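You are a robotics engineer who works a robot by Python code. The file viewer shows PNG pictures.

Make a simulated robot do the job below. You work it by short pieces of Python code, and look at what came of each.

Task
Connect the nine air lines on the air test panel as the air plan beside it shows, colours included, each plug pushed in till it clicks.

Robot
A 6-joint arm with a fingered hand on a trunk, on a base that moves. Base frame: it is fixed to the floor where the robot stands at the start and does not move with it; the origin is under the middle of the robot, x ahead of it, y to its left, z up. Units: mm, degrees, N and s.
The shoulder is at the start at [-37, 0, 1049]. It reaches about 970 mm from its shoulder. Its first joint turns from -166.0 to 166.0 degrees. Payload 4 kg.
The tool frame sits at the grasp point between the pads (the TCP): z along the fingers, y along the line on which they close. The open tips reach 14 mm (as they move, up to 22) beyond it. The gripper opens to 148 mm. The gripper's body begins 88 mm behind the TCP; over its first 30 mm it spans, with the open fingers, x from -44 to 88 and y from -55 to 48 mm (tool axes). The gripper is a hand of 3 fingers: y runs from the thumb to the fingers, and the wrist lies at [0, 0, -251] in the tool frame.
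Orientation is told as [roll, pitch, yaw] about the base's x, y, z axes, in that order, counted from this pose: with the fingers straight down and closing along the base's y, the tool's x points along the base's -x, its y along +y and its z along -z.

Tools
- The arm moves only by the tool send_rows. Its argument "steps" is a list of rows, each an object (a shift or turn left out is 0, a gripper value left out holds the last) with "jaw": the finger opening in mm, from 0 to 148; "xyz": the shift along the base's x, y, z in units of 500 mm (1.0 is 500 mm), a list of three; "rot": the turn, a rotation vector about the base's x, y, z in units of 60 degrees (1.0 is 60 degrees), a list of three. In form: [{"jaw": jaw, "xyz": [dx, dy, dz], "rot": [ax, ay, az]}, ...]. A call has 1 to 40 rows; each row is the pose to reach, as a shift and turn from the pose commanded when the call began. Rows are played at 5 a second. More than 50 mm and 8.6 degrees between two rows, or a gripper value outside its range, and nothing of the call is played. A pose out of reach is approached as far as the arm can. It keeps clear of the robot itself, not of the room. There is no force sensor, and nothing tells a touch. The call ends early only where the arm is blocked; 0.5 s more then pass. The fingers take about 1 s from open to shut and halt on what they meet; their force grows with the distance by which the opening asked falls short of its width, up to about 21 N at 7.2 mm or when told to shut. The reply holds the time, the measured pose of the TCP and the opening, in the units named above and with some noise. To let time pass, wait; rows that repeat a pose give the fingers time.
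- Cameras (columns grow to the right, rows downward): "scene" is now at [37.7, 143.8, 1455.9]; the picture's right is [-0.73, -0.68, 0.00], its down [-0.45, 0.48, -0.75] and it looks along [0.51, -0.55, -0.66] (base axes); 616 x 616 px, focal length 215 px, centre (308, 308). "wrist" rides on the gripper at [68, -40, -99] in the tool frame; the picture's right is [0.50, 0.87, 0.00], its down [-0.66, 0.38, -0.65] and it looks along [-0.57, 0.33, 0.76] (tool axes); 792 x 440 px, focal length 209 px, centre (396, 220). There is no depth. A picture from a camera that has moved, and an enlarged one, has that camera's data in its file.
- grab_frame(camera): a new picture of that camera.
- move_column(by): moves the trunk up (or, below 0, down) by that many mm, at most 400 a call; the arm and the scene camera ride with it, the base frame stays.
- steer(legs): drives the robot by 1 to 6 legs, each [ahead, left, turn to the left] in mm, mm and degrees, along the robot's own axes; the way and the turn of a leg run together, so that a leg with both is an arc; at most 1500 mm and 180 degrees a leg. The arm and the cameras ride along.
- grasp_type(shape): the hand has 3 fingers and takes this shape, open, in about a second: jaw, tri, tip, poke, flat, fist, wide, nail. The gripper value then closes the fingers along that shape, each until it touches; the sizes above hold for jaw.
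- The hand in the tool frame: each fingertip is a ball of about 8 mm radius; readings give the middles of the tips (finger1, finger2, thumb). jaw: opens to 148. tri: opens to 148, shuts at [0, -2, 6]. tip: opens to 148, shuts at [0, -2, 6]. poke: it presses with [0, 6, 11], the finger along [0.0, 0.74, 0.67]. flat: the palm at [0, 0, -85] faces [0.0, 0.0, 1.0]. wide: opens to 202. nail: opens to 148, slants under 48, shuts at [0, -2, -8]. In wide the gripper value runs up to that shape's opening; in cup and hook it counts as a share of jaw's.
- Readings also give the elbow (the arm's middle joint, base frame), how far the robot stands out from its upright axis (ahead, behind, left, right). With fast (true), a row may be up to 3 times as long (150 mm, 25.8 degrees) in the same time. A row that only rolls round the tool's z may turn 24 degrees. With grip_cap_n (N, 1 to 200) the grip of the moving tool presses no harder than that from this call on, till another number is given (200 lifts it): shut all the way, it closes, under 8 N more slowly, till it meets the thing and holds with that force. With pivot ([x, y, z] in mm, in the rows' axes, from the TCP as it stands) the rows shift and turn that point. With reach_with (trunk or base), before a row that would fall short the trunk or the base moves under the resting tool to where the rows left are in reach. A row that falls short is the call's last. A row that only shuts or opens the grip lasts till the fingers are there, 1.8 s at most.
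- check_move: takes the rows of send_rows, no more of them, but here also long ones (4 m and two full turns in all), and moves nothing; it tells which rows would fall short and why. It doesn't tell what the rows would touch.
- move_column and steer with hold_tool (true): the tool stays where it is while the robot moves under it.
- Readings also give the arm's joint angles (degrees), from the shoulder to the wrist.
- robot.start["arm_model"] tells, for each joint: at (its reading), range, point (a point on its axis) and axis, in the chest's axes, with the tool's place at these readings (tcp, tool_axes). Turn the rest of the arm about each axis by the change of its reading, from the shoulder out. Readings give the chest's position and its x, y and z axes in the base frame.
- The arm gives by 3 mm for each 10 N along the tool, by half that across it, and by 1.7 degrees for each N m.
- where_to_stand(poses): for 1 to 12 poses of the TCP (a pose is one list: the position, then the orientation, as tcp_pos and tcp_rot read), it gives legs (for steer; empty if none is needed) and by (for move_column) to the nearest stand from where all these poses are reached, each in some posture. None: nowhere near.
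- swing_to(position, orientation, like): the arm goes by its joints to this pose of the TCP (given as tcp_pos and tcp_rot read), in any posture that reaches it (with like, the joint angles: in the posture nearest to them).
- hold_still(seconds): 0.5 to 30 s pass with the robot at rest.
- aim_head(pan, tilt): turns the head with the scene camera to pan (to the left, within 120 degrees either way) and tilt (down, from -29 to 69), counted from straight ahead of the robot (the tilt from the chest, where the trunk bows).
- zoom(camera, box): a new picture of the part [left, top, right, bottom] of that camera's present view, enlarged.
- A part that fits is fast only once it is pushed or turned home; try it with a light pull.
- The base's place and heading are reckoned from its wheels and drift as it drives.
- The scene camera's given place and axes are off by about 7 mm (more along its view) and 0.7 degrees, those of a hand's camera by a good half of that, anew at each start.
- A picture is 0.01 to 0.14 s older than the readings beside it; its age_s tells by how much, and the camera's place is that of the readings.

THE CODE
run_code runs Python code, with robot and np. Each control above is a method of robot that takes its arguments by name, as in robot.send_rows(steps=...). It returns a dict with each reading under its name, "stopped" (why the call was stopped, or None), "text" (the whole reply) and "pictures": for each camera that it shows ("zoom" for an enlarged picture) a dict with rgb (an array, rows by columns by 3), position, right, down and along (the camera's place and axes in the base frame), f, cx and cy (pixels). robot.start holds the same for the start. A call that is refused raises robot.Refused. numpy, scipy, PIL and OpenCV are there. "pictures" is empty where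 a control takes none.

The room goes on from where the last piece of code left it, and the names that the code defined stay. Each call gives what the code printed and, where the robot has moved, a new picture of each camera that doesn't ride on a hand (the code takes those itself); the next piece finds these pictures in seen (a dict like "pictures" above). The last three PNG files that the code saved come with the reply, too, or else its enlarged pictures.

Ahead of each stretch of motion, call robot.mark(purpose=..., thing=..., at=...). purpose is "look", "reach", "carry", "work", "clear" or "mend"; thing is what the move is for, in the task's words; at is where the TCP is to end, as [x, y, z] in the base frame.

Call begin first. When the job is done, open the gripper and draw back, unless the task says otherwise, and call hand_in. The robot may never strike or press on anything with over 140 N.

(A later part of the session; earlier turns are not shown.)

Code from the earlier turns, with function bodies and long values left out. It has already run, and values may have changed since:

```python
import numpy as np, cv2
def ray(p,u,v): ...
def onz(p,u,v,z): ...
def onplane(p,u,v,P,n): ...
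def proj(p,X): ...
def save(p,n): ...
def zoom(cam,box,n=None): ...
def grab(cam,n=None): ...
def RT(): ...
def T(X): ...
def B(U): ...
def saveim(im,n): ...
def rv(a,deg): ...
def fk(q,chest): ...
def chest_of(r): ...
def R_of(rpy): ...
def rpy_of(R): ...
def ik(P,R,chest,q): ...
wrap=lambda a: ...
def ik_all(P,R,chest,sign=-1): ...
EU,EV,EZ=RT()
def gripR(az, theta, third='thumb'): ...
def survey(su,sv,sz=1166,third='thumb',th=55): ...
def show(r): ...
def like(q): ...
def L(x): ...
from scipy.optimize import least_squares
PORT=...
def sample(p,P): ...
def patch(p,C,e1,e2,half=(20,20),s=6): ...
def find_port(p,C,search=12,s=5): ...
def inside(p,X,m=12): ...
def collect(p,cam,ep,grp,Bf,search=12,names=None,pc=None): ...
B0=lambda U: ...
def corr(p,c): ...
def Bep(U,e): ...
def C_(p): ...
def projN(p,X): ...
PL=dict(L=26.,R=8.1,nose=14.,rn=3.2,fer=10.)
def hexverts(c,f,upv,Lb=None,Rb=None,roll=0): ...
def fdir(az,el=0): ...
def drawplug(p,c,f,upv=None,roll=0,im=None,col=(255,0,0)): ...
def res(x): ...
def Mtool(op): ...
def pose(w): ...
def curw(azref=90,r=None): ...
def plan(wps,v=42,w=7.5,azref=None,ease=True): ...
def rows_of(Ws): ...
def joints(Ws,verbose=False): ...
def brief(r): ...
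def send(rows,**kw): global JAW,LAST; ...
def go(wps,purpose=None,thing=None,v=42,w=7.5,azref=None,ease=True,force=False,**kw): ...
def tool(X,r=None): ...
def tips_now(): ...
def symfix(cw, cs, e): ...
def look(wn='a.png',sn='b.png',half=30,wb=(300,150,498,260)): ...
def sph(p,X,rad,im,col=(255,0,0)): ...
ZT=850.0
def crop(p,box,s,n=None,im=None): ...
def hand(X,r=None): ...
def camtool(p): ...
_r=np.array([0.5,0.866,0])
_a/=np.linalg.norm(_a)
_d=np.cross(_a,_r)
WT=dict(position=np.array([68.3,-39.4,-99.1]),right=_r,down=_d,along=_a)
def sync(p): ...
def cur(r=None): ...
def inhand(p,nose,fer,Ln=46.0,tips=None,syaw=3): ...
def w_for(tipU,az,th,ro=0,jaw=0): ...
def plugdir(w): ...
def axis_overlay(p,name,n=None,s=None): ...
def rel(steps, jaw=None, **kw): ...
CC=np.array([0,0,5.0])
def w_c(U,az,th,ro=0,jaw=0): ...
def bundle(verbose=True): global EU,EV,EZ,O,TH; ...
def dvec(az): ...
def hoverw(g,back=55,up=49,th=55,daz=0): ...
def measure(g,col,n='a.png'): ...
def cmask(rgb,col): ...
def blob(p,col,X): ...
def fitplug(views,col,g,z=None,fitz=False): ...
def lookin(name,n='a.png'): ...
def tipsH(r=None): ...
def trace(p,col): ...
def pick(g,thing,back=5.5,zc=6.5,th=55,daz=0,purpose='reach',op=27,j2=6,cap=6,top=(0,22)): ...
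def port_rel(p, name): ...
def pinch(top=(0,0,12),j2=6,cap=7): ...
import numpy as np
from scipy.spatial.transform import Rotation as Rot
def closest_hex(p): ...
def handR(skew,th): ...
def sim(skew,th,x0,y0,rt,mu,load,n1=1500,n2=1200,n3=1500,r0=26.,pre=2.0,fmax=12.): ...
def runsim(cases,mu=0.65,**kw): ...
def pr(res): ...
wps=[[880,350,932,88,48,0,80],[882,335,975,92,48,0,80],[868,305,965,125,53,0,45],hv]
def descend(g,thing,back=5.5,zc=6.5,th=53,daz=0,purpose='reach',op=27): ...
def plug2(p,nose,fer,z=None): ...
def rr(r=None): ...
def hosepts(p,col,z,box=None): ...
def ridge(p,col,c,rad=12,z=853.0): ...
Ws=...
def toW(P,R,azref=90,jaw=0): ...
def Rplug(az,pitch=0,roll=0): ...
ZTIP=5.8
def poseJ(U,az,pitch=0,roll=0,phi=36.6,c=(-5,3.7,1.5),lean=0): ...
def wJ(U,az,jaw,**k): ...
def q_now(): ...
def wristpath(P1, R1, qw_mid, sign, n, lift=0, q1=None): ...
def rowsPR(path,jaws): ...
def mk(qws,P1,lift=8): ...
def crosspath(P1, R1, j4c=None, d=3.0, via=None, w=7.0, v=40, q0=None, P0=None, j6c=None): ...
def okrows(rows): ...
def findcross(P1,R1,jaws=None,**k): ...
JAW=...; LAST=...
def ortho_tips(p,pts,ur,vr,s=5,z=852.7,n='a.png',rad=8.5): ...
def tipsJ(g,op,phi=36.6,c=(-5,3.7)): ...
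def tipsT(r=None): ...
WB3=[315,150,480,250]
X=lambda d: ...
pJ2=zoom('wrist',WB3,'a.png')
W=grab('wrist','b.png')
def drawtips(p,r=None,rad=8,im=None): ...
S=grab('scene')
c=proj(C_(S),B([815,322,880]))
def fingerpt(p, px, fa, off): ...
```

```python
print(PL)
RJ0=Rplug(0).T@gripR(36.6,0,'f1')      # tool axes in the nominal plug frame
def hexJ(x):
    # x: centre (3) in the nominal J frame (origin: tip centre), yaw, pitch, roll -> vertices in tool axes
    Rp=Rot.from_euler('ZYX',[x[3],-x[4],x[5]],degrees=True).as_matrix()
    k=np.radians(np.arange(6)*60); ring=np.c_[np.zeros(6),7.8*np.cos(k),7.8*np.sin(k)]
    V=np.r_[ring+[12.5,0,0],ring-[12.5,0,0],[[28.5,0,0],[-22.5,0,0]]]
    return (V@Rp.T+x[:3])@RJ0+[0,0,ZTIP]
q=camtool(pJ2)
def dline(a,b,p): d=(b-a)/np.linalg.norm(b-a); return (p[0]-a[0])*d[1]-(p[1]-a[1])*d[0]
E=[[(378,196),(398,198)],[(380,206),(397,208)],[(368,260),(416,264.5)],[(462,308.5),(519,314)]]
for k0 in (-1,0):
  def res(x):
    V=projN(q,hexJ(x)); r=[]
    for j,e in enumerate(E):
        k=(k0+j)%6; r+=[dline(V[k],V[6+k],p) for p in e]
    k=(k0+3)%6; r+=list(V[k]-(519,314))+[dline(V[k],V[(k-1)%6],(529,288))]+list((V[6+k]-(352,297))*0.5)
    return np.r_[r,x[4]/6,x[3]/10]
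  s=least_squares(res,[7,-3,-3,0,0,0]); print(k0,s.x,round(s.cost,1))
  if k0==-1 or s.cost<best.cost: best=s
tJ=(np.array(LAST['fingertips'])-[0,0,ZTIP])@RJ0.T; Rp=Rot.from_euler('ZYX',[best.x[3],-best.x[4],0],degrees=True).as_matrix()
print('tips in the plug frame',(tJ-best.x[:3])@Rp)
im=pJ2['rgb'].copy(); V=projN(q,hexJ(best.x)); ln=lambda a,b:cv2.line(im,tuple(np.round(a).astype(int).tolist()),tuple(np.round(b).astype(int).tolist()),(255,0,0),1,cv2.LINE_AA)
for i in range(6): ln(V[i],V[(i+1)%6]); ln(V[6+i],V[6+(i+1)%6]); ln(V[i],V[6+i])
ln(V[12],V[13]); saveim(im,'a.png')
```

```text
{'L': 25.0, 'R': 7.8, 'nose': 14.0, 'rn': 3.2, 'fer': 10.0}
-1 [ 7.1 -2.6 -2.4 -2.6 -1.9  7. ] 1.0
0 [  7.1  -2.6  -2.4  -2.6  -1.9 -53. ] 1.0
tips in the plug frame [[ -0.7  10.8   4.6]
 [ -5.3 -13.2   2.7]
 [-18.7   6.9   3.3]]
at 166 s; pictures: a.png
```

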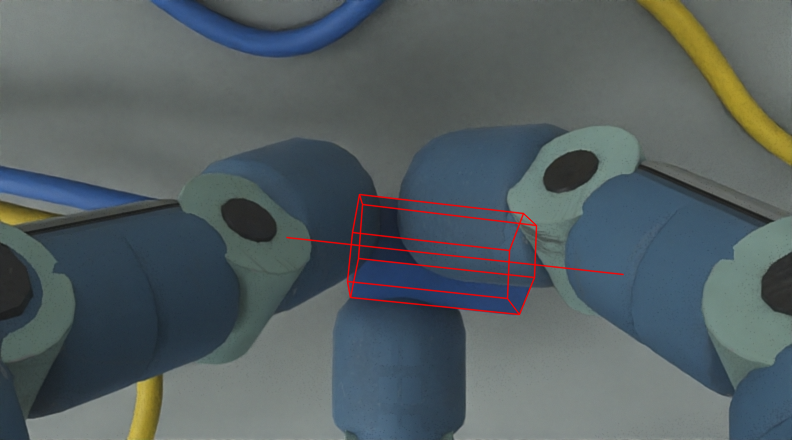

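```python
def heldframe(x):
    Rp=Rot.from_euler('ZYX',[x[3],-x[4],0],degrees=True).as_matrix()
    return (x[:3]+Rp@[28,0,0])@RJ0+[0,0,ZTIP],RJ0.T@Rp      # nose tip and plug axes, in tool axes
HT,HR=heldframe(best.x); XJ=best.x.copy()
def poseH(tipU,az,pitch=0,roll=0):
    R=Rplug(az,pitch,roll)@HR.T; return B(tipU)-R@HT,R
def wH(tipU,az,pitch=0,roll=0,jaw=None): return toW(*poseH(tipU,az,pitch,roll),az+36,JAW if jaw is None else jaw)
def plugnow(r=None):
    P,R=cur(r); f=RT()@R@HR[:,0]; return T(P+R@HT).round(1),round(np.degrees(np.arctan2(f[1],f[0])),1),round(np.degrees(np.arcsin(f[2])),1)
print(plugnow(),PORT['V3A'])
pt=PORT['V3A']
wps=[wH([820,355,900],130,3),wH(pt+[-2,-28,-5],86,12)]
Ws=plan(wps,30,6.5,189); Q,bad=joints(Ws,True)
r=go(wps,'carry','blue plug for V3 A',v=30,w=6.5,azref=189); print(rr())
p=zoom('wrist',WB3,'a.png'); W=grab('wrist','b.png'); print(plugnow())
```

```text
(array([789.4, 338.1, 878. ]), np.float64(150.6), np.float64(-1.8)) (np.float64(862.8497296872491), np.float64(422.00884696570205), np.float64(926.1217794816987))
Traceback (most recent call last):
  File "code119", line 12, in <module>
    wps=[wH([820,355,900],130,3),wH(pt+[-2,-28,-5],86,12)]
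                                    ~~^~~~~~~~~~~~
TypeError: can only concatenate tuple (not "list") to tuple
at 166 s; pictures: none, as the robot has not moved
```

```python
for k in PORT: PORT[k]=np.array(PORT[k],float)
pt=PORT['V3A']
wps=[wH([825,362,902],125,4),wH(pt+[-1,-20,-4],85,12)]
Ws=plan(wps,30,6.5,189); Q,bad=joints(Ws,True)
r=go(wps,'carry','blue plug for V3 A',v=30,w=6.5,azref=189); print(rr())
p=zoom('wrist',WB3,'a.png'); W=grab('wrist','b.png'); print(plugnow())
```

```text
[831. 321. 885. 186.   0.  -1.   5.] [ 11.  47.  83.   2.  44. -29.] True [ 826.  317. 1141.]
[838. 323. 890. 180.   2.  -2.   5.] [ 13.  46.  84.   4.  43. -25.] True [ 838.  315. 1146.]
[844. 325. 895. 174.   3.  -2.   5.] [ 13.  45.  84.   5.  42. -21.] True [ 848.  314. 1151.]
[849. 328. 899. 168.   4.  -3.   5.] [ 14.  45.  85.   6.  41. -16.] True [ 855.  312. 1155.]
[852. 331. 902. 162.   5.  -4.   5.] [ 15.  44.  86.   7.  39. -11.] True [ 860.  309. 1158.]
[854. 334. 905. 156.   6.  -5.   5.] [15. 44. 87.  7. 38. -5.] True [ 863.  307. 1160.]
[856. 339. 908. 149.   7.  -6.   5.] [15. 43. 87.  6. 36.  1.] True [ 864.  305. 1162.]
[858. 343. 911. 143.   8.  -6.   5.] [15. 43. 87.  5. 35.  8.] True [ 863.  304. 1164.]
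[860. 349. 913. 137.   9.  -7.   5.] [15. 43. 87.  3. 34. 16.] True [ 861.  304. 1165.]
[861. 354. 914. 131.  10.  -8.   5.] [14. 43. 87.  1. 33. 24.] True [ 858.  304. 1166.]
[861. 359. 915. 126.  11.  -8.   5.] [14. 43. 87. -2. 32. 32.] True [ 853.  305. 1166.]
[861. 361. 916. 123.  11.  -9.   5.] [14. 43. 87. -3. 32. 35.] True [ 851.  306. 1166.]
stop None t 169.2 w [860.4 361.8 916.3 123.2  11.4  -8.6] op 14.0 tips [[10.5, 4.0, 4.1], [-13.7, 7.4, 5.4], [-0.2, -11.7, 3.4]] q [14, 43, 0, 87, -2, 31, 34]
('r', array([11.2, 15.6, 11.7]), 'z', array([4.1, 5.4, 3.4]), 'op', 14.0)
(array([861.4, 402.7, 923.1]), np.float64(84.8), np.float64(12.3))
at 169 s; pictures: scene, a.png, b.png
```

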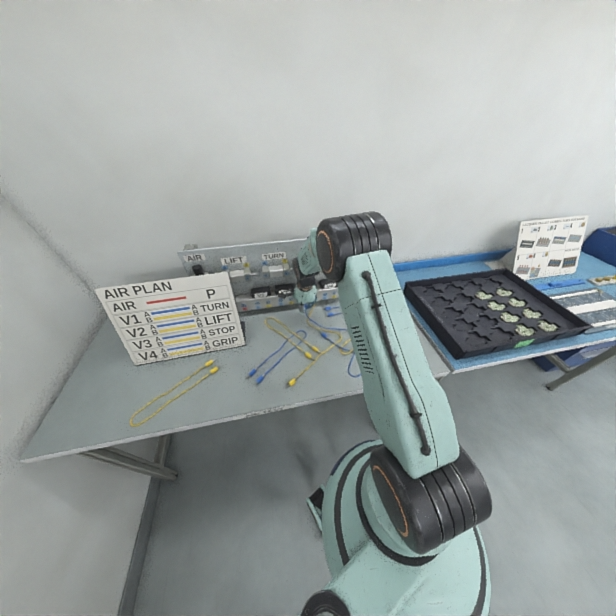

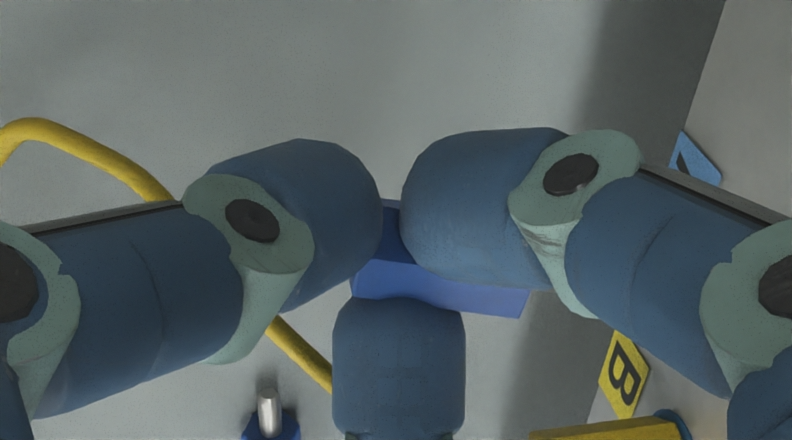

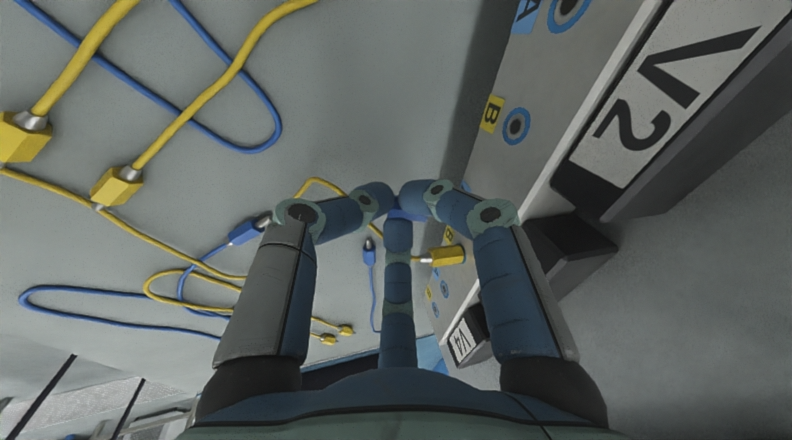

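```python
def portrays(names,half=32):
    # rays to port centres in the tool frame (free of the pose noise)
    Wd=grab('wrist'); out=[]
    for n in names:
        c=proj(C_(Wd),B(PORT[n]))
        if not (8<c[0]<784 and 5<c[1]<435): continue
        c=np.clip(c,[66,37],[726,403]); p=zoom('wrist',[c[0]-66,c[1]-37,c[0]+66,c[1]+37])
        X,px,c1,c2=find_port(C_(p),B(PORT[n]),6); print(n,(T(X)-PORT[n]).round(1),round(c1,2),round(c2,2))
        if c1>0.5: out.append((n,*ray(camtool(p),*px),p))
    return out
def handfix(rays,Ps,sig_t=2.0,sig_r=0.4):
    P0=np.mean([x[0] for x in Ps],0); R0=Rot.from_matrix([x[1] for x in Ps]).mean().as_matrix()
    def res(x):
        R=Rot.from_rotvec(np.radians(x[3:])).as_matrix()@R0; P=P0+x[:3]; r=[]
        for n,o,d,_ in rays:
            X=R.T@(B(PORT[n])-P)-o; r+=list(np.cross(X,d)/(0.25+0.0015*np.linalg.norm(X)))
        return np.r_[r,x[:3]/sig_t,x[3:]/sig_r]
    s=least_squares(res,np.zeros(6)); print('fix (table axes)',(RT()@s.x[:3]).round(1),s.x[3:].round(2),'cost',round(s.cost,1))
    return P0+s.x[:3],Rot.from_rotvec(np.radians(s.x[3:])).as_matrix()@R0
def picpose(p):
    Rc=Rot.from_matrix(np.array([p['right'],p['down'],p['along']]).T).as_matrix()
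    R=Rc@Rot.from_matrix(np.array([_r,_d,_a]).T).as_matrix().T
    return np.array(p['position'])-R@WT['position'],R
rays=portrays(['V2A','V2B','V4A','V4B'])
Ps=[picpose(x[3]) for x in rays]+[(np.array(LAST['tcp_pos'],float),R_of(LAST['tcp_rot']))]
print([T(x[0]).round(1) for x in Ps])
est=handfix(rays,Ps); print(plugnow({'est':est}))
pz=zoom('wrist',[360,170,450,235]); crop(pz,(200,140,620,400),2,'a.png')
```

```text
V2B [-0.2 -0.   0.3] 0.85 0.62
V4A [-1.6 -0.   0.3] 0.81 0.35
V4B [-2.1 -0.   0.3] 0.78 0.3
[array([857. , 365.6, 923.2]), array([857. , 365.6, 923.2]), array([857. , 365.6, 923.2]), array([855.9, 366.7, 923.3])]
fix (table axes) [ 0.2 -0.8  0.3] [-0.1  0.  -0.1] cost 0.1
(array([862.4, 401.1, 923.2]), np.float64(84.8), np.float64(12.4))
at 169 s; pictures: a.png
```

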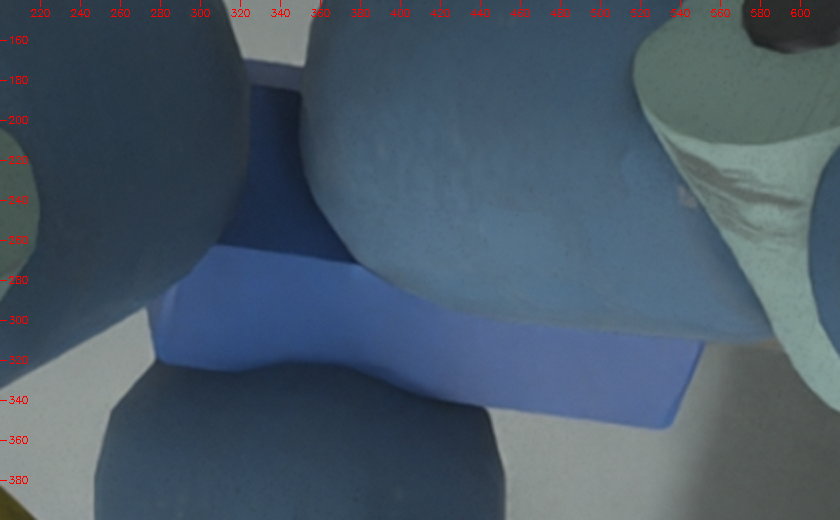

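```python
def fitJ(p,E,vf,ef,vr,nose=None,x0=None,show='a.png'):
    q=camtool(p); sc=q['f']/1003
    def res(x):
        Vt=hexJ(x); V=projN(q,Vt); r=[]
        for j,e in enumerate(E):
            k=(j-1)%6; r+=[dline(V[k],V[6+k],p) for p in e]
        k=2; r+=list(V[k]-vf)+[dline(V[k],V[1],ef)]+list((V[6+k]-vr)*0.5)
        if nose is not None:
            z=(Vt[12]-q['position'])@q['along']; r+=[abs(dline(V[13],V[12],nose))-3.2*q['f']/z]
        return np.r_[np.array(r)/sc/0.7,(x[4])/5,x[3]/10]
    s=least_squares(res,XJ if x0 is None else x0); C=np.linalg.inv(s.jac.T@s.jac)
    tip=lambda x:x[:3]+Rot.from_euler('ZYX',[x[3],-x[4],0],degrees=True).as_matrix()@[28,0,0]
    Jt=np.array([(tip(s.x+1e-3*e)-tip(s.x))/1e-3 for e in np.eye(6)]).T
    print(s.x,'cost',round(s.cost,1),'tip',tip(s.x),'sd',np.sqrt(np.diag(Jt@C@Jt.T)))
    im=p['rgb'].copy(); V=projN(q,hexJ(s.x)); ln=lambda a,b:cv2.line(im,tuple(np.round(a).astype(int).tolist()),tuple(np.round(b).astype(int).tolist()),(255,0,0),1,cv2.LINE_AA)
    for i in range(6): ln(V[i],V[(i+1)%6]); ln(V[6+i],V[6+(i+1)%6]); ln(V[i],V[6+i])
    ln(V[12],V[13]); saveim(im,show); return s.x
xj=fitJ(pz,[[(324,168.5),(351,173)],[(326,182),(349,185)],[(309,262),(378,272)],[(444,343),(530,354.5)]],(535,355.5),(551,311),(280,323),nose=(578,314))
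HT,HR=heldframe(xj); print(plugnow({'est':est}))
S=grab('scene'); c=proj(C_(S),B([862,400,924])); p2=zoom('scene',[c[0]-25,c[1]-25,c[0]+25,c[1]+25],'b.png')
```

```text
[ 7.5 -3.3 -2.7 -3.2  0.2  5.2] cost 6.0 tip [35.5 -4.8 -2.6] sd [0.2 0.7 0.8]
(array([863.4, 401.3, 924.1]), np.float64(84.2), np.float64(14.4))
at 169 s; pictures: a.png, b.png
```

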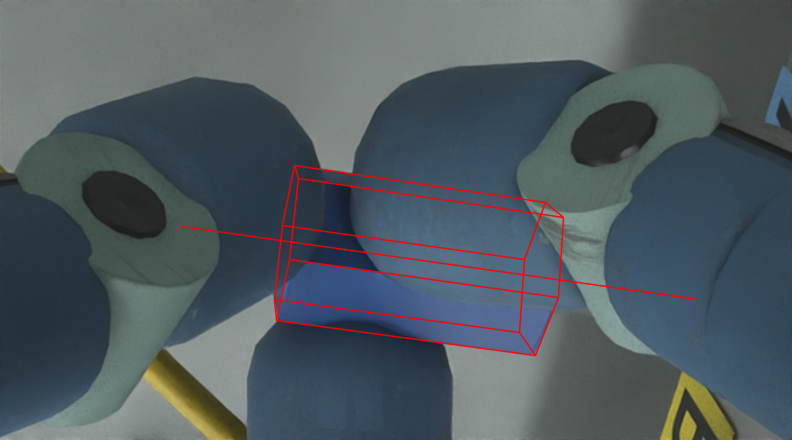

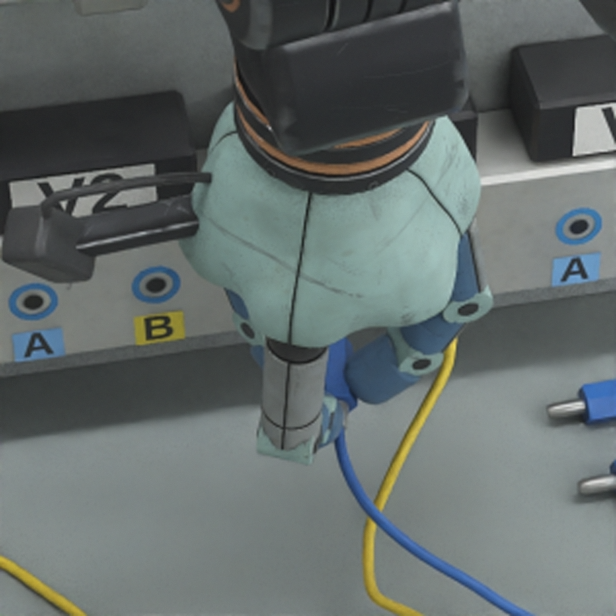

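```python
pv=zoom('wrist',[500,60,700,260],'a.png'); q=C_(W)
zt=T(onplane(q,590,95,B([0,422,0]),EV))[2]; print('top edge z',zt,[T(onplane(q,*x,B([0,422,0]),EV)).round(1) for x in [(590,88),(540,170)]])
for px in [(548,183),(600,104),(640,42)]: print(px,T(onz(q,*px,958)).round(1),T(onz(q,*px,955)).round(1))
def handpts(P,R,r=11):
    # centres and radii along the three fingers, in table axes
    out=[]
    for fa in (30,150,270):
        e=np.array([np.cos(np.radians(fa)),np.sin(np.radians(fa)),0])
        out.append([np.r_[T(P+R@(e*a+[0,0,z])),rad] for a,z,rad in ((r,4.5,8.5),(r+15,-11,9.5),(r+34,-41,11.5),(36,-88,13))])
    return np.array(out)
print(handpts(*poseH(pt+[0,3,0.4],84.2,14.4)).round(1))
```

```text
top edge z 952.9123999190128 [array([785.7, 422. , 951.5]), array([817.5, 422. , 950.9])]
(548, 183) [819.9 421.4 958. ] [822.1 425.8 955. ]
(600, 104) [789.2 421.8 958. ] [789.8 426.3 955. ]
(640, 42) [773.3 421.7 958. ] [773.1 426.2 955. ]
[[[ 850.3  398.8  923.6    8.5]
  [ 841.5  407.1  941.5    9.5]
  [ 830.1  415.1  974.2   11.5]
  [ 833.9  396.3 1018.    13. ]]

 [[ 867.4  390.6  922.     8.5]
  [ 882.   387.8  937.7    9.5]
  [ 900.2  381.7  967.5   11.5]
  [ 890.   369.6 1012.7   13. ]]

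 [[ 851.6  380.4  919.     8.5]
  [ 844.7  363.5  930.6    9.5]
  [ 835.7  339.7  955.3   11.5]
  [ 838.5  336.  1002.9   13. ]]]
at 169 s; pictures: a.png
```

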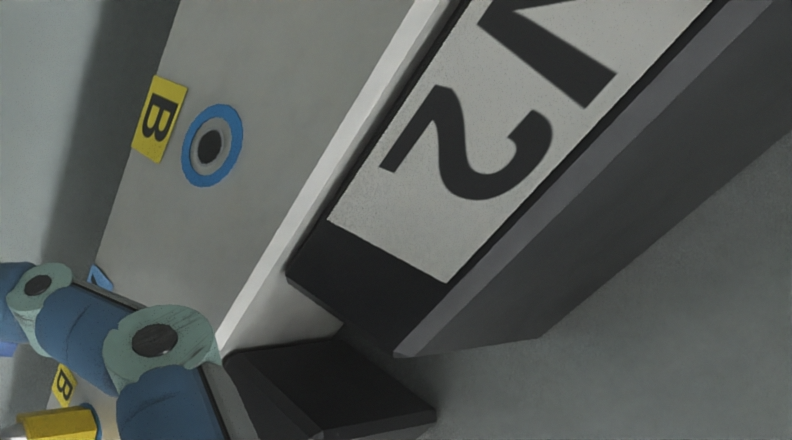

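```python
LAST['est']=est
def seq(tips,az,pitch,**kw):
    return send(rowsPR([poseH(t,az,pitch) for t in tips],JAW),**kw)
az_,pi_=85,13.5
fa=RT()@Rplug(az_,pi_)[:,0]
robot.mark(purpose='work',thing='blue plug into V3 A',at=L(poseH(pt+4*fa,az_,pi_)[0]))
r=seq([pt+[0,0,-0.3]+s*fa for s in (-14,-7,-3,-1,1,2.5,4)],az_,pi_); print(rr(),plugnow())
pz2=zoom('wrist',[360,170,450,235],'a.png'); W=grab('wrist','b.png'); print(plugnow({'est':picpose(W)}))
```

```text
stop None t 170.8 w [861.8 383.6 920.1 124.   10.2  -8.3] op 14.0 tips [[10.6, 3.2, 3.5], [-13.7, 7.4, 5.4], [0.1, -11.9, 5.3]] q [14, 46, 0, 79, -2, 37, 33]
('r', array([11.1, 15.6, 11.9]), 'z', array([3.5, 5.4, 5.3]), 'op', 14.0) (array([863.2, 424.9, 926.8]), np.float64(84.9), np.float64(13.3))
(array([862.3, 425.6, 927.4]), np.float64(84.9), np.float64(13.3))
at 171 s; pictures: scene, a.png, b.png
```

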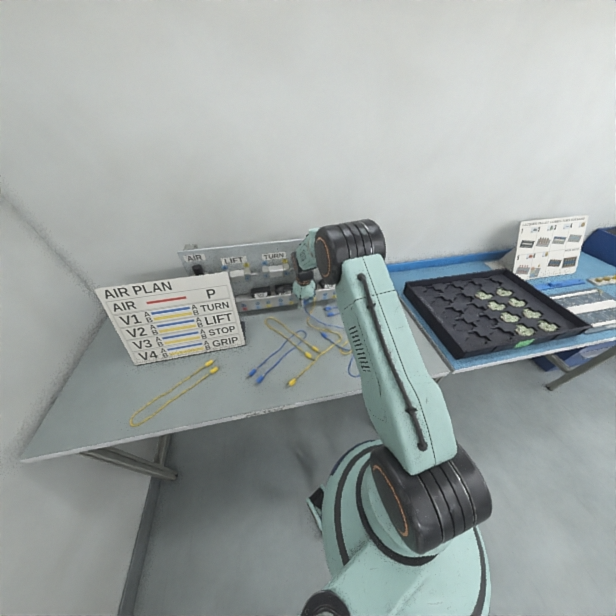

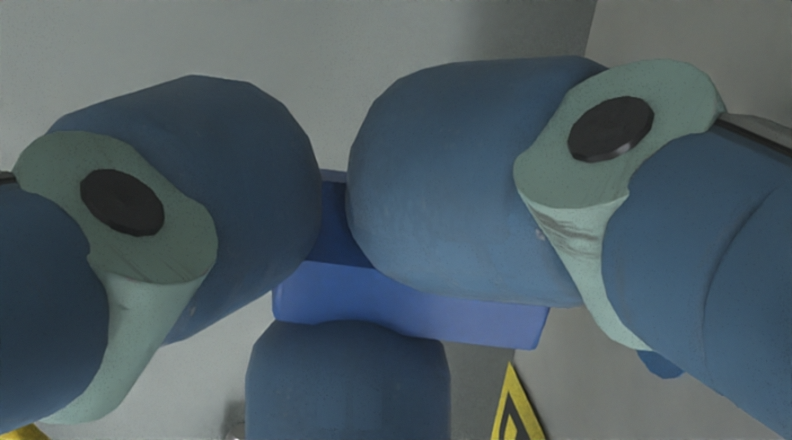

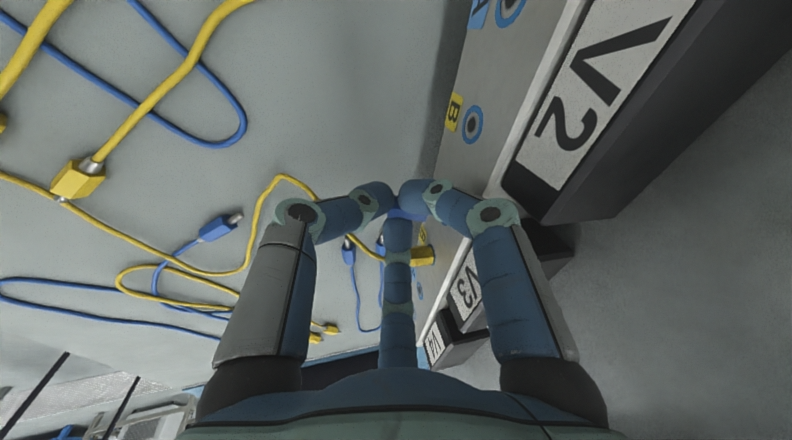

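```python
d=2.5*EV+1.5*EZ+0.7*EU
r=send([dict(jaw=JAW,xyz=X(d*s)) for s in (0.4,0.8,1)]); print(rr(),plugnow())
pz3=zoom('wrist',[360,170,450,235],'a.png'); print(plugnow({'est':picpose(pz3)}))
im=np.dstack([pz['rgb'][...,2],pz2['rgb'][...,2],pz3['rgb'][...,2]]); crop(pz3,(200,140,720,400),1.8,'b.png',im=np.ascontiguousarray(im))
```

```text
stop None t 171.6 w [861.7 387.1 919.5 124.   10.1  -8.1] op 14.5 tips [[10.2, 1.9, 3.8], [-12.8, 7.0, 4.9], [0.4, -13.8, 6.0]] q [14, 46, 0, 79, -2, 38, 33]
('r', array([10.4, 14.6, 13.8]), 'z', array([3.8, 4.9, 6. ]), 'op', 14.5) (array([863.2, 428.4, 926.1]), np.float64(84.9), np.float64(13.1))
(array([863.5, 427.2, 928. ]), np.float64(84.9), np.float64(13.1))
at 172 s; pictures: scene, a.png, b.png
```

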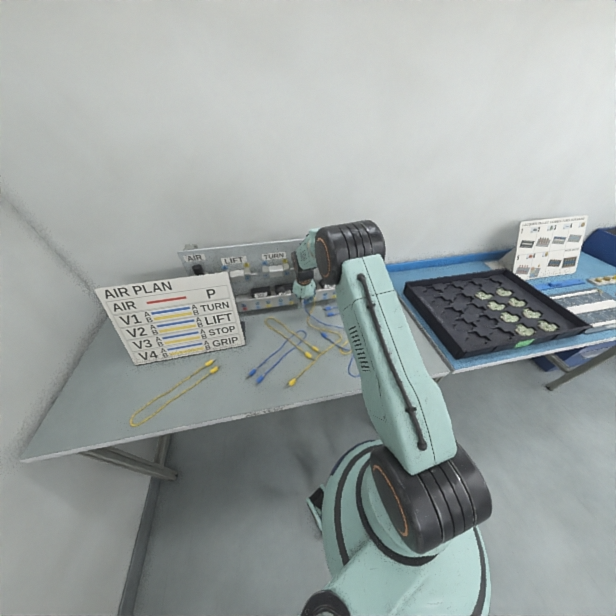

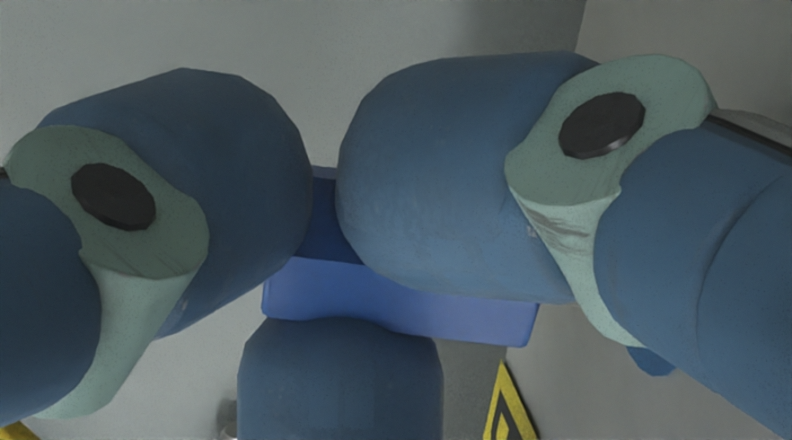

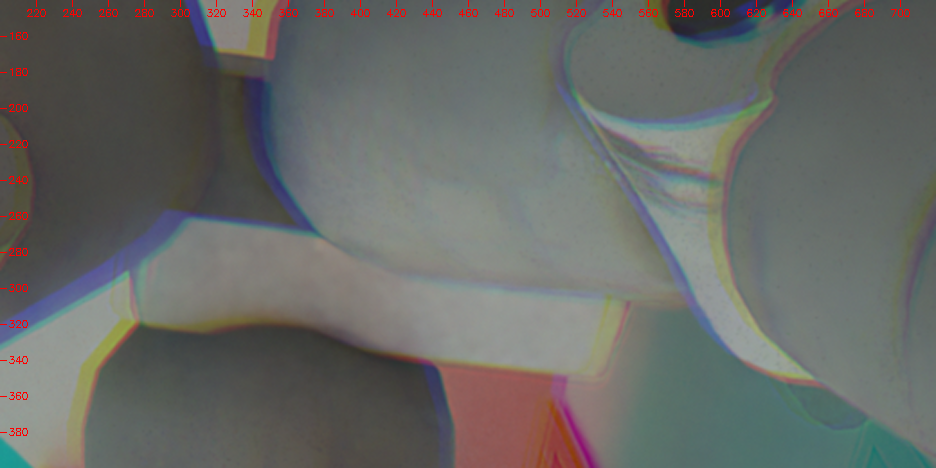

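```python
d=1.8*EV+3.2*EZ+1.0*EU
r=send([dict(jaw=JAW,xyz=X(d*s)) for s in (0.3,0.6,0.85,1)]); print(rr(),plugnow())
pz4=zoom('wrist',[360,170,450,235],'a.png'); print(plugnow({'est':picpose(pz4)}))
im=np.dstack([pz3['rgb'][...,2],pz4['rgb'][...,2],pz4['rgb'][...,2]]); crop(pz3,(200,140,720,400),1.8,'b.png',im=np.ascontiguousarray(im))
```

```text
stop None t 172.8 w [861.4 388.  921.5 124.   10.   -8.1] op 14.4 tips [[10.2, 1.9, 3.8], [-12.5, 7.6, 5.0], [0.4, -13.8, 6.0]] q [14, 46, 0, 78, -2, 38, 33]
('r', array([10.4, 14.6, 13.8]), 'z', array([3.8, 5. , 6. ]), 'op', 14.4) (array([862.9, 429.3, 928. ]), np.float64(85.0), np.float64(13.0))
(array([864.6, 428.5, 929. ]), np.float64(84.9), np.float64(13.1))
at 173 s; pictures: scene, a.png, b.png
```

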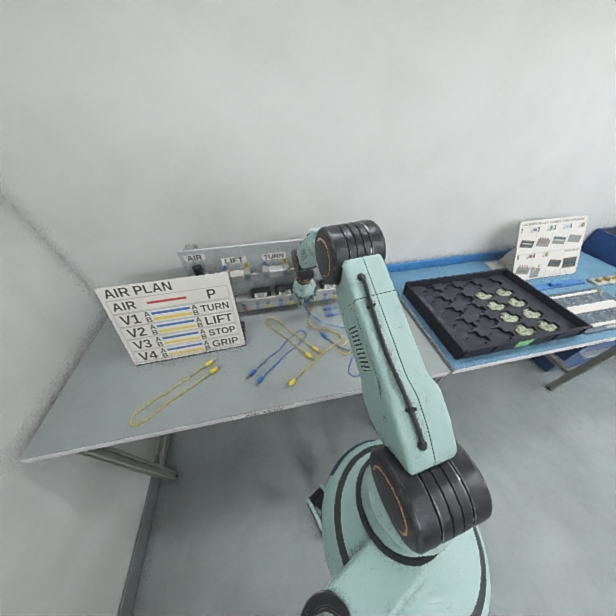

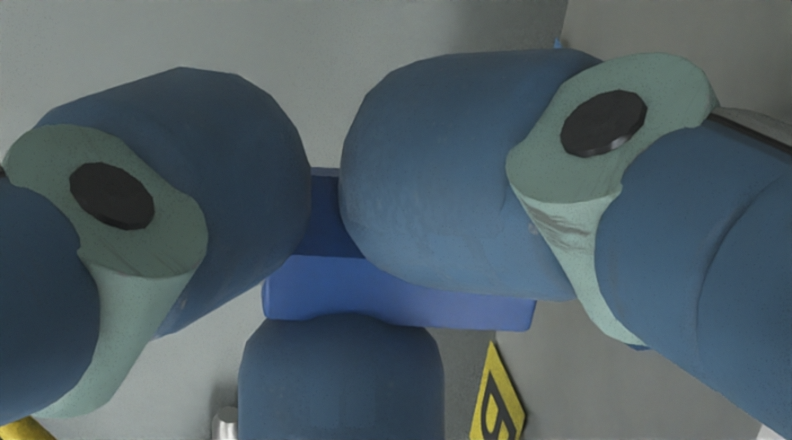

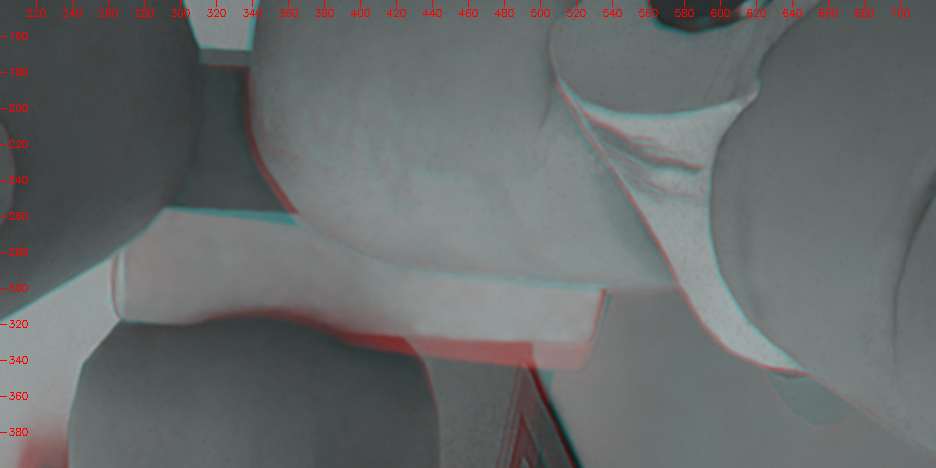

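```python
def about(P,R,C,Rd,d=np.zeros(3)): return C+Rd@(P-C)+d,Rd@R
LAST.pop('est',None); P,R=cur(); C=P+R@[0,0,ZTIP]
robot.mark(purpose='work',thing='blue plug into V3 A',at=L(P-6*EV))
path=[about(P,R,C,rv(EU,a),-b*EV+c*EZ) for a,b,c in ((1,0.5,0),(3,1.2,0),(5,3,0.5),(8,6,1))]
r=send(rowsPR(path,[22,28,34,36])); print(rr())
pz5=zoom('wrist',[340,160,480,250],'a.png'); W=grab('wrist','b.png')
```

```text
stop None t 174.1 w [862.8 384.5 925.1 122.8  17.1 -12.7] op 35.0 tips [[20.3, 11.0, 4.6], [-22.6, 12.5, 5.9], [0.7, -26.1, 6.5]] q [14, 42, 0, 89, -5, 24, 36]
('r', array([23.1, 25.8, 26.1]), 'z', array([4.6, 5.9, 6.5]), 'op', 35.0)
at 174 s; pictures: scene, a.png, b.png
```

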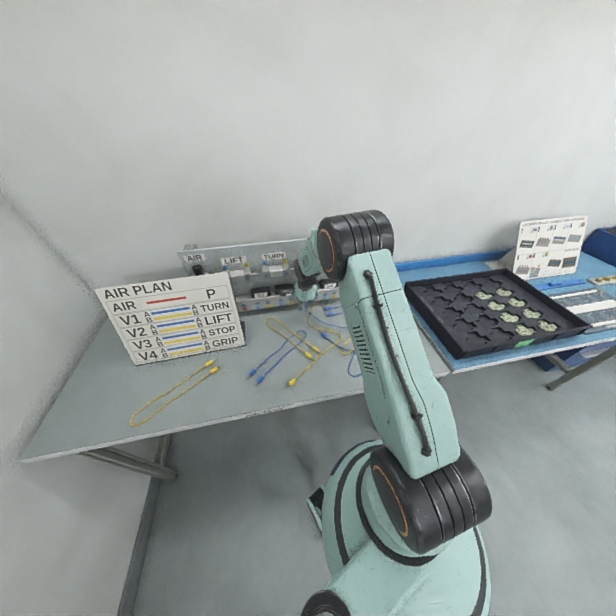

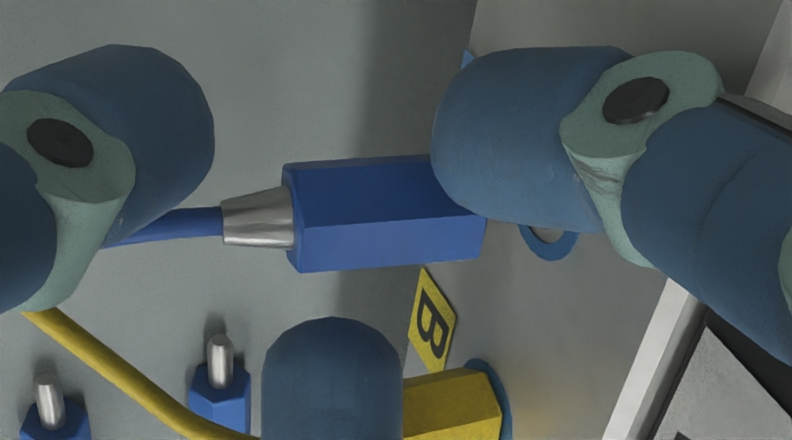

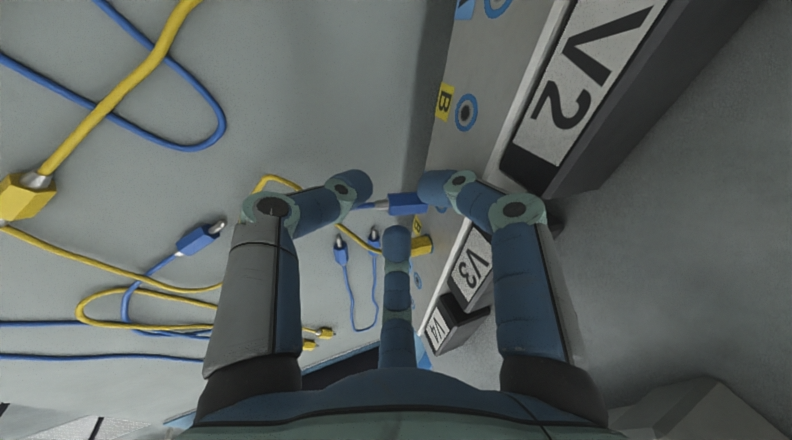

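```python
q=C_(pz5)
for px in [(222,222),(292,217)]: print(T(onplane(q,*px,B(pt),EU))-pt)
def fingers(P,R,op):
    r=8+op/2; out=[]
    for fa in (30,150,270):
        e=np.array([np.cos(np.radians(fa)),np.sin(np.radians(fa)),0])
        K=np.array([np.r_[T(P+R@(e*a+[0,0,z])),rad] for a,z,rad in ((r,5.8,8.3),(r+15,-10,9.5),(0.72*r+39,-42,11.5),(36,-88,13))])
        out.append(np.concatenate([np.linspace(K[i],K[i+1],6) for i in range(3)]))
    return np.array(out)
def dseg(X,a,b):
    t=np.clip(((X-a)@(b-a))/((b-a)@(b-a)),0,1); return np.linalg.norm(X-a-t[...,None]*(b-a),axis=-1)
def dbox(X,lo,hi): return np.linalg.norm(np.maximum(np.maximum(np.array(lo)-X,X-np.array(hi)),0),axis=-1)
BOXES=[((575,423.5,904),(1040,460,954))]+[((648+99.6*i,427,954),(723+99.6*i,460,990)) for i in range(4)]+[((435,459,850),(1155,470,1180))]
BOXES+=[((PORT[k+'A'][0]-13,423,1045),(PORT[k+'B'][0]+13,460,1087)) for k in 'LTGS']
SEATED=['V3B']
def clear(P,R,op,own=None,sag=8):
    F=fingers(P,R,op); X,rad=F[...,:3],F[...,3]
    cam=T(P+R@WT['position'])
    d1=min((dbox(X,*b)-rad).min() for b in BOXES); dc=min(dbox(cam,*b) for b in BOXES)-16
    d2=min([(dseg(X,PORT[n]+[0,-4,0],PORT[n]+[0,-22,0])-rad-7.5).min() for n in SEATED]+[99])
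    d3=None
    if own is not None:
        f=np.array([0,-np.cos(np.radians(sag)),-np.sin(np.radians(sag))])
        d3=np.minimum(dseg(X,PORT[own]+13*f,PORT[own]+34*f)-7.5,dseg(X,PORT[own]+36*f,PORT[own]+60*f)-3.5)-rad; d3=d3.min(1).round(1)
    return dict(panel=round(d1,1),cam=round(dc,1),seated=round(d2,1),own=d3,table=round((X[...,2]-rad).min()-ZT,1))
LAST.pop('est',None)
w1=w_c(pt+[0,-29,-3.5],90,85,0,30); P1,R1=pose(w1); P0,R0=cur()
via=[B(pt+[-2,-41,3])]
path,rows=findcross(P1,R1,jaws=[38,44,44,42,38,32,30],via=via)
for (P,R,q_),rw in zip(path,rows): print(toW(P,R,100,rw['jaw']).round(0),q_.round(0),clear(P,R,rw['jaw'],'V3A'))
```

```text
[ -0.  -44.7  -7.7]
[ -0.  -35.3  -6.4]
cross at J4 -2 d 2.8 rows 13
[863. 384. 925. 121.  20. -13.  38.] [14. 41. 92. -4. 19. 37.] {'panel': np.float64(-1.2), 'cam': np.float64(67.1), 'seated': np.float64(3.8), 'own': array([6.6, 7.7, 4.6]), 'table': np.float64(59.0)}
[863. 382. 924. 117.  25. -13.  41.] [15. 40. 96. -3. 11. 39.] {'panel': np.float64(1.4), 'cam': np.float64(72.5), 'seated': np.float64(4.0), 'own': array([7.2, 9.5, 6.3]), 'table': np.float64(57.1)}
[863. 381. 923. 114.  30. -13.  44.] [ 15.  39. 101.  -2.   3.  41.] {'panel': np.float64(3.5), 'cam': np.float64(78.0), 'seated': np.float64(4.7), 'own': array([ 8.1, 11.3,  8.3]), 'table': np.float64(55.1)}
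[863. 380. 922. 112.  34. -12.  44.] [ 15.  39. 103.  -2.  -3.  43.] {'panel': np.float64(5.4), 'cam': np.float64(81.7), 'seated': np.float64(5.9), 'own': array([ 8.2, 11.5,  9.2]), 'table': np.float64(54.3)}
[863. 380. 921. 108.  40. -11.  44.] [ 15.  39. 108.  -2. -12.  46.] {'panel': np.float64(8.5), 'cam': np.float64(87.8), 'seated': np.float64(7.8), 'own': array([ 8.8, 11.8, 10.8]), 'table': np.float64(53.0)}
[863. 380. 920. 104.  46. -10.  43.] [ 15.  39. 111.  -1. -22.  48.] {'panel': np.float64(10.9), 'cam': np.float64(93.8), 'seated': np.float64(9.6), 'own': array([ 9.3, 11.3, 12. ]), 'table': np.float64(52.3)}
[862. 381. 919. 101.  52.  -8.  42.] [ 15.  41. 114.   0. -32.  51.] {'panel': np.float64(12.6), 'cam': np.float64(99.7), 'seated': np.float64(11.0), 'own': array([ 9.9, 10.7, 13.2]), 'table': np.float64(51.9)}
[862. 382. 918.  98.  58.  -7.  40.] [ 15.  43. 116.   1. -42.  53.] {'panel': np.float64(14.5), 'cam': np.float64(104.0), 'seated': np.float64(12.0), 'own': array([10. ,  9.7, 13.1]), 'table': np.float64(51.1)}
[862. 384. 917.  96.  64.  -5.  38.] [ 14.  46. 117.   3. -51.  55.] {'panel': np.float64(16.1), 'cam': np.float64(107.8), 'seated': np.float64(12.6), 'own': array([ 9.9,  8.9, 11.5]), 'table': np.float64(49.7)}
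[862. 386. 916.  94.  70.  -3.  35.] [ 14.  49. 117.   4. -61.  57.] {'panel': np.float64(17.6), 'cam': np.float64(111.4), 'seated': np.float64(13.0), 'own': array([9. , 7.7, 9.4]), 'table': np.float64(48.6)}
[863. 389. 916.  92.  76.  -2.  32.] [ 13.  53. 116.   6. -70.  59.] {'panel': np.float64(18.6), 'cam': np.float64(114.8), 'seated': np.float64(13.1), 'own': array([7.9, 6.8, 7.6]), 'table': np.float64(44.3)}
[863. 392. 915.  90.  82.  -0.  31.] [ 12.  57. 114.   8. -79.  60.] {'panel': np.float64(19.2), 'cam': np.float64(115.6), 'seated': np.float64(12.8), 'own': array([7.5, 7.1, 7.3]), 'table': np.float64(39.4)}
[863. 393. 915.  90.  85.  -0.  30.] [ 12.  59. 113.   8. -82.  61.] {'panel': np.float64(19.4), 'cam': np.float64(115.9), 'seated': np.float64(12.8), 'own': array([7. , 6.9, 6.9]), 'table': np.float64(37.5)}
at 174 s; pictures: scene
```

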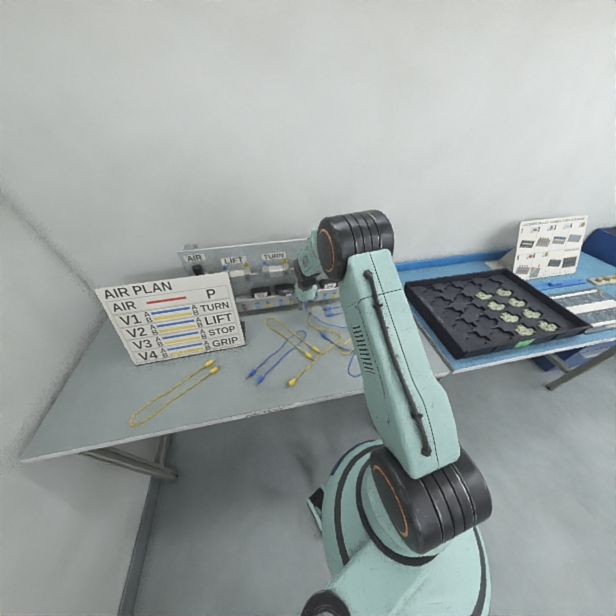

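```python
w1=w_c(pt+[0,-29,-2.5],90,85,0,30); P1,R1=pose(w1)
path,rows=findcross(P1,R1,jaws=[35,40,43,42,38,32,30],via=via)
robot.mark(purpose='reach',thing='blue plug in V3 A',at=L(P1))
r=send(rows); print(rr())
WB4=[325,150,470,230]
p=zoom('wrist',WB4,'a.png'); W=grab('wrist','b.png')
```

```text
cross at J4 -2 d 2.8 rows 13
stop None t 177.2 w [865.  389.8 916.6  89.8  85.   -0. ] op 29.8 tips [[20.1, 12.5, 5.2], [-17.6, 13.6, 5.1], [0.1, -23.1, 5.7]] q [12, 59, 0, 114, 9, -82, 61]
('r', array([23.7, 22.2, 23.1]), 'z', array([5.2, 5.1, 5.7]), 'op', 29.8)
at 177 s; pictures: scene, a.png, b.png
```

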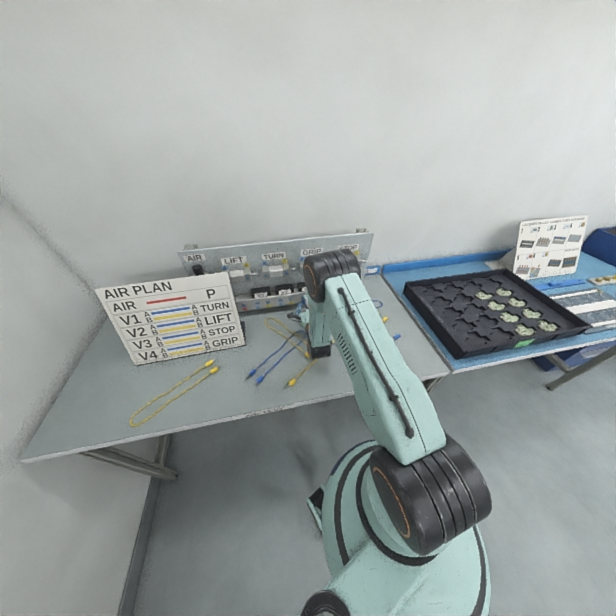

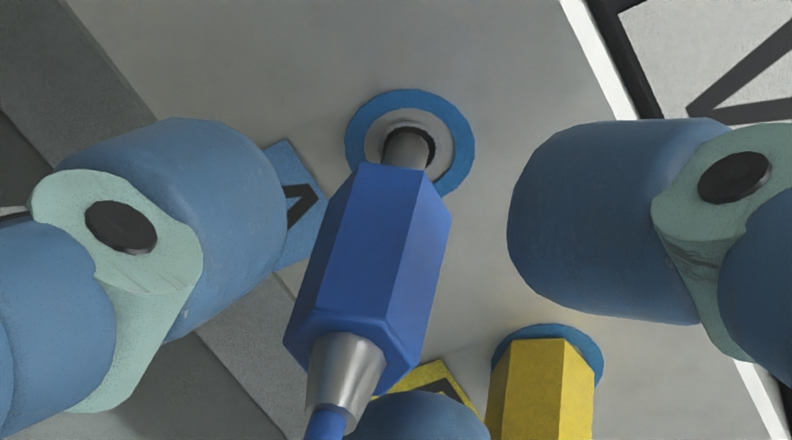

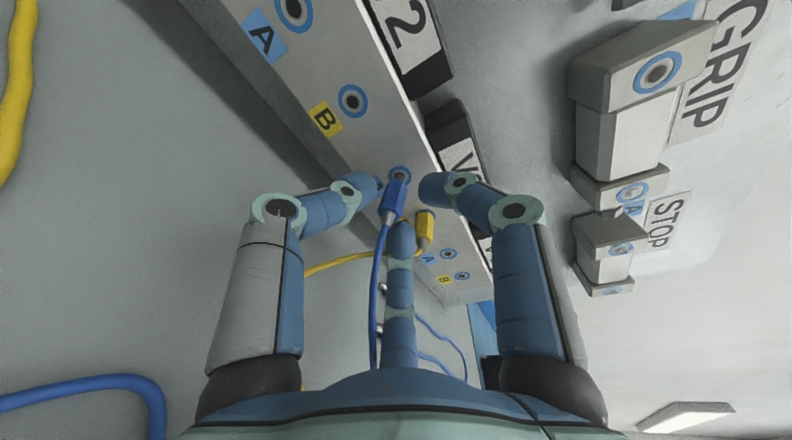

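```python
rays=portrays(['V2A','V2B','V4A','V4B','GB'])
Ps=[picpose(x[3]) for x in rays]+[(np.array(LAST['tcp_pos'],float),R_of(LAST['tcp_rot']))]
est=handfix(rays,Ps); print(T(est[0]+est[1]@CC)-pt, curw(90,{'est':est}))
pz=zoom('wrist',[290,190,470,290],'a.png')
S=grab('scene'); c=proj(C_(S),B([862,380,924])); p2=zoom('scene',[c[0]-30,c[1]-30,c[0]+30,c[1]+30],'b.png')
```

```text
V2A [-0.7 -0.  -0.3] 0.65 0.06
V2B [-1.1 -0.  -0.3] 0.86 0.7
V4A [-1.7 -0.  -0.5] 0.83 0.58
V4B [-1.9  0.  -0.6] 0.82 0.6
GB [-1.5 -0.  -1.2] 0.79 0.03
fix (table axes) [ 0.7 -0.4  0.6] [-0.1  0.   0. ] cost 0.2
[  1.5 -31.4  -1.1] [864.4 390.5 917.2  89.8  85.   -0. ]
at 177 s; pictures: a.png, b.png
```

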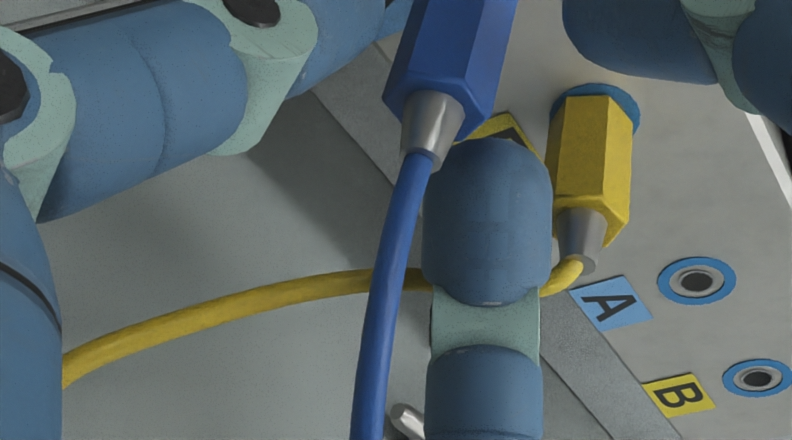

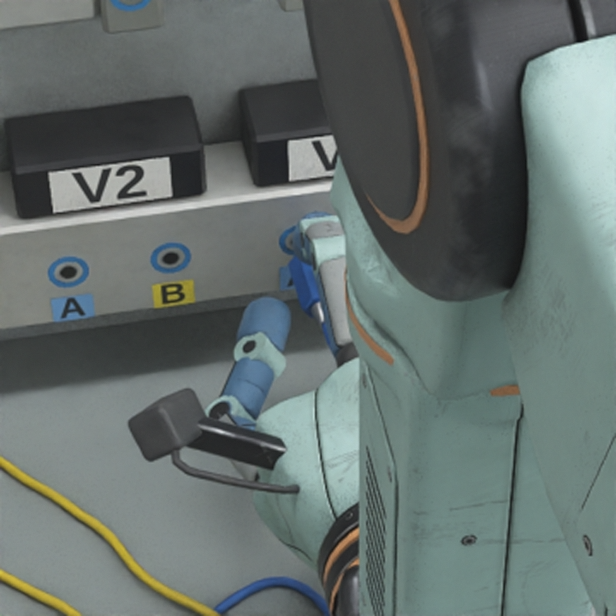

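```python
LAST.pop('est',None); P,R=cur(); C=P+R@CC
# roll clockwise as seen from behind (about +v)
path=[about(P,R,C,rv(R[:,2],a)) for a in (8,19,28)]
print([clear(*x,30,'V3A') for x in path]); print(fingers(*path[-1],30)[:,0,:3]-pt)
```

```text
[{'panel': np.float64(22.5), 'cam': np.float64(119.7), 'seated': np.float64(14.5), 'own': array([9.6, 7.4, 4.2]), 'table': np.float64(33.0)}, {'panel': np.float64(22.6), 'cam': np.float64(119.4), 'seated': np.float64(18.7), 'own': array([9.9, 6.6, 4.7]), 'table': np.float64(25.3)}, {'panel': np.float64(22.7), 'cam': np.float64(119.1), 'seated': np.float64(21.0), 'own': array([10.1,  6. ,  5.1]), 'table': np.float64(20.2)}]
[[ 13.  -29.5  18.5]
 [ 14.4 -33.  -21.2]
 [-20.8 -31.3  -2.5]]
at 177 s; pictures: none, as the robot has not moved
```

```python
r=send(rowsPR(path,30)); print(rr())
def where(names=None):
    rays=portrays(names or list(PORT))
    Ps=[picpose(x[3]) for x in rays]+[(np.array(LAST['tcp_pos'],float),R_of(LAST['tcp_rot']))]
    est=handfix(rays,Ps); LAST['est']=est; return est
est=where(['V2A','V2B','V4A','V4B']); print(T(est[0]+est[1]@CC)-pt)
p=zoom('wrist',WB4,'a.png'); W=grab('wrist','b.png')
```

```text
stop None t 178.3 w [860.1 392.1 916.8  87.3  84.3  28. ] op 29.3 tips [[20.5, 12.8, 6.1], [-21.2, 9.9, 6.5], [0.1, -23.1, 5.7]] q [12, 59, 0, 113, 9, -82, 89]
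('r', array([24.2, 23.4, 23.1]), 'z', array([6.1, 6.5, 5.7]), 'op', 29.3)
V2A [-0.5 -0.  -0.3] 0.85 0.7
V2B [-0.7 -0.  -0.3] 0.86 0.68
V4A [-1.6 -0.  -0.6] 0.34 0.03
V4B [6.  0.  0.2] 0.06 -0.0
fix (table axes) [0.7 0.2 0.5] [ 0. -0. -0.] cost 0.1
[  1.6 -29.2  -1.3]
at 178 s; pictures: scene, a.png, b.png
```

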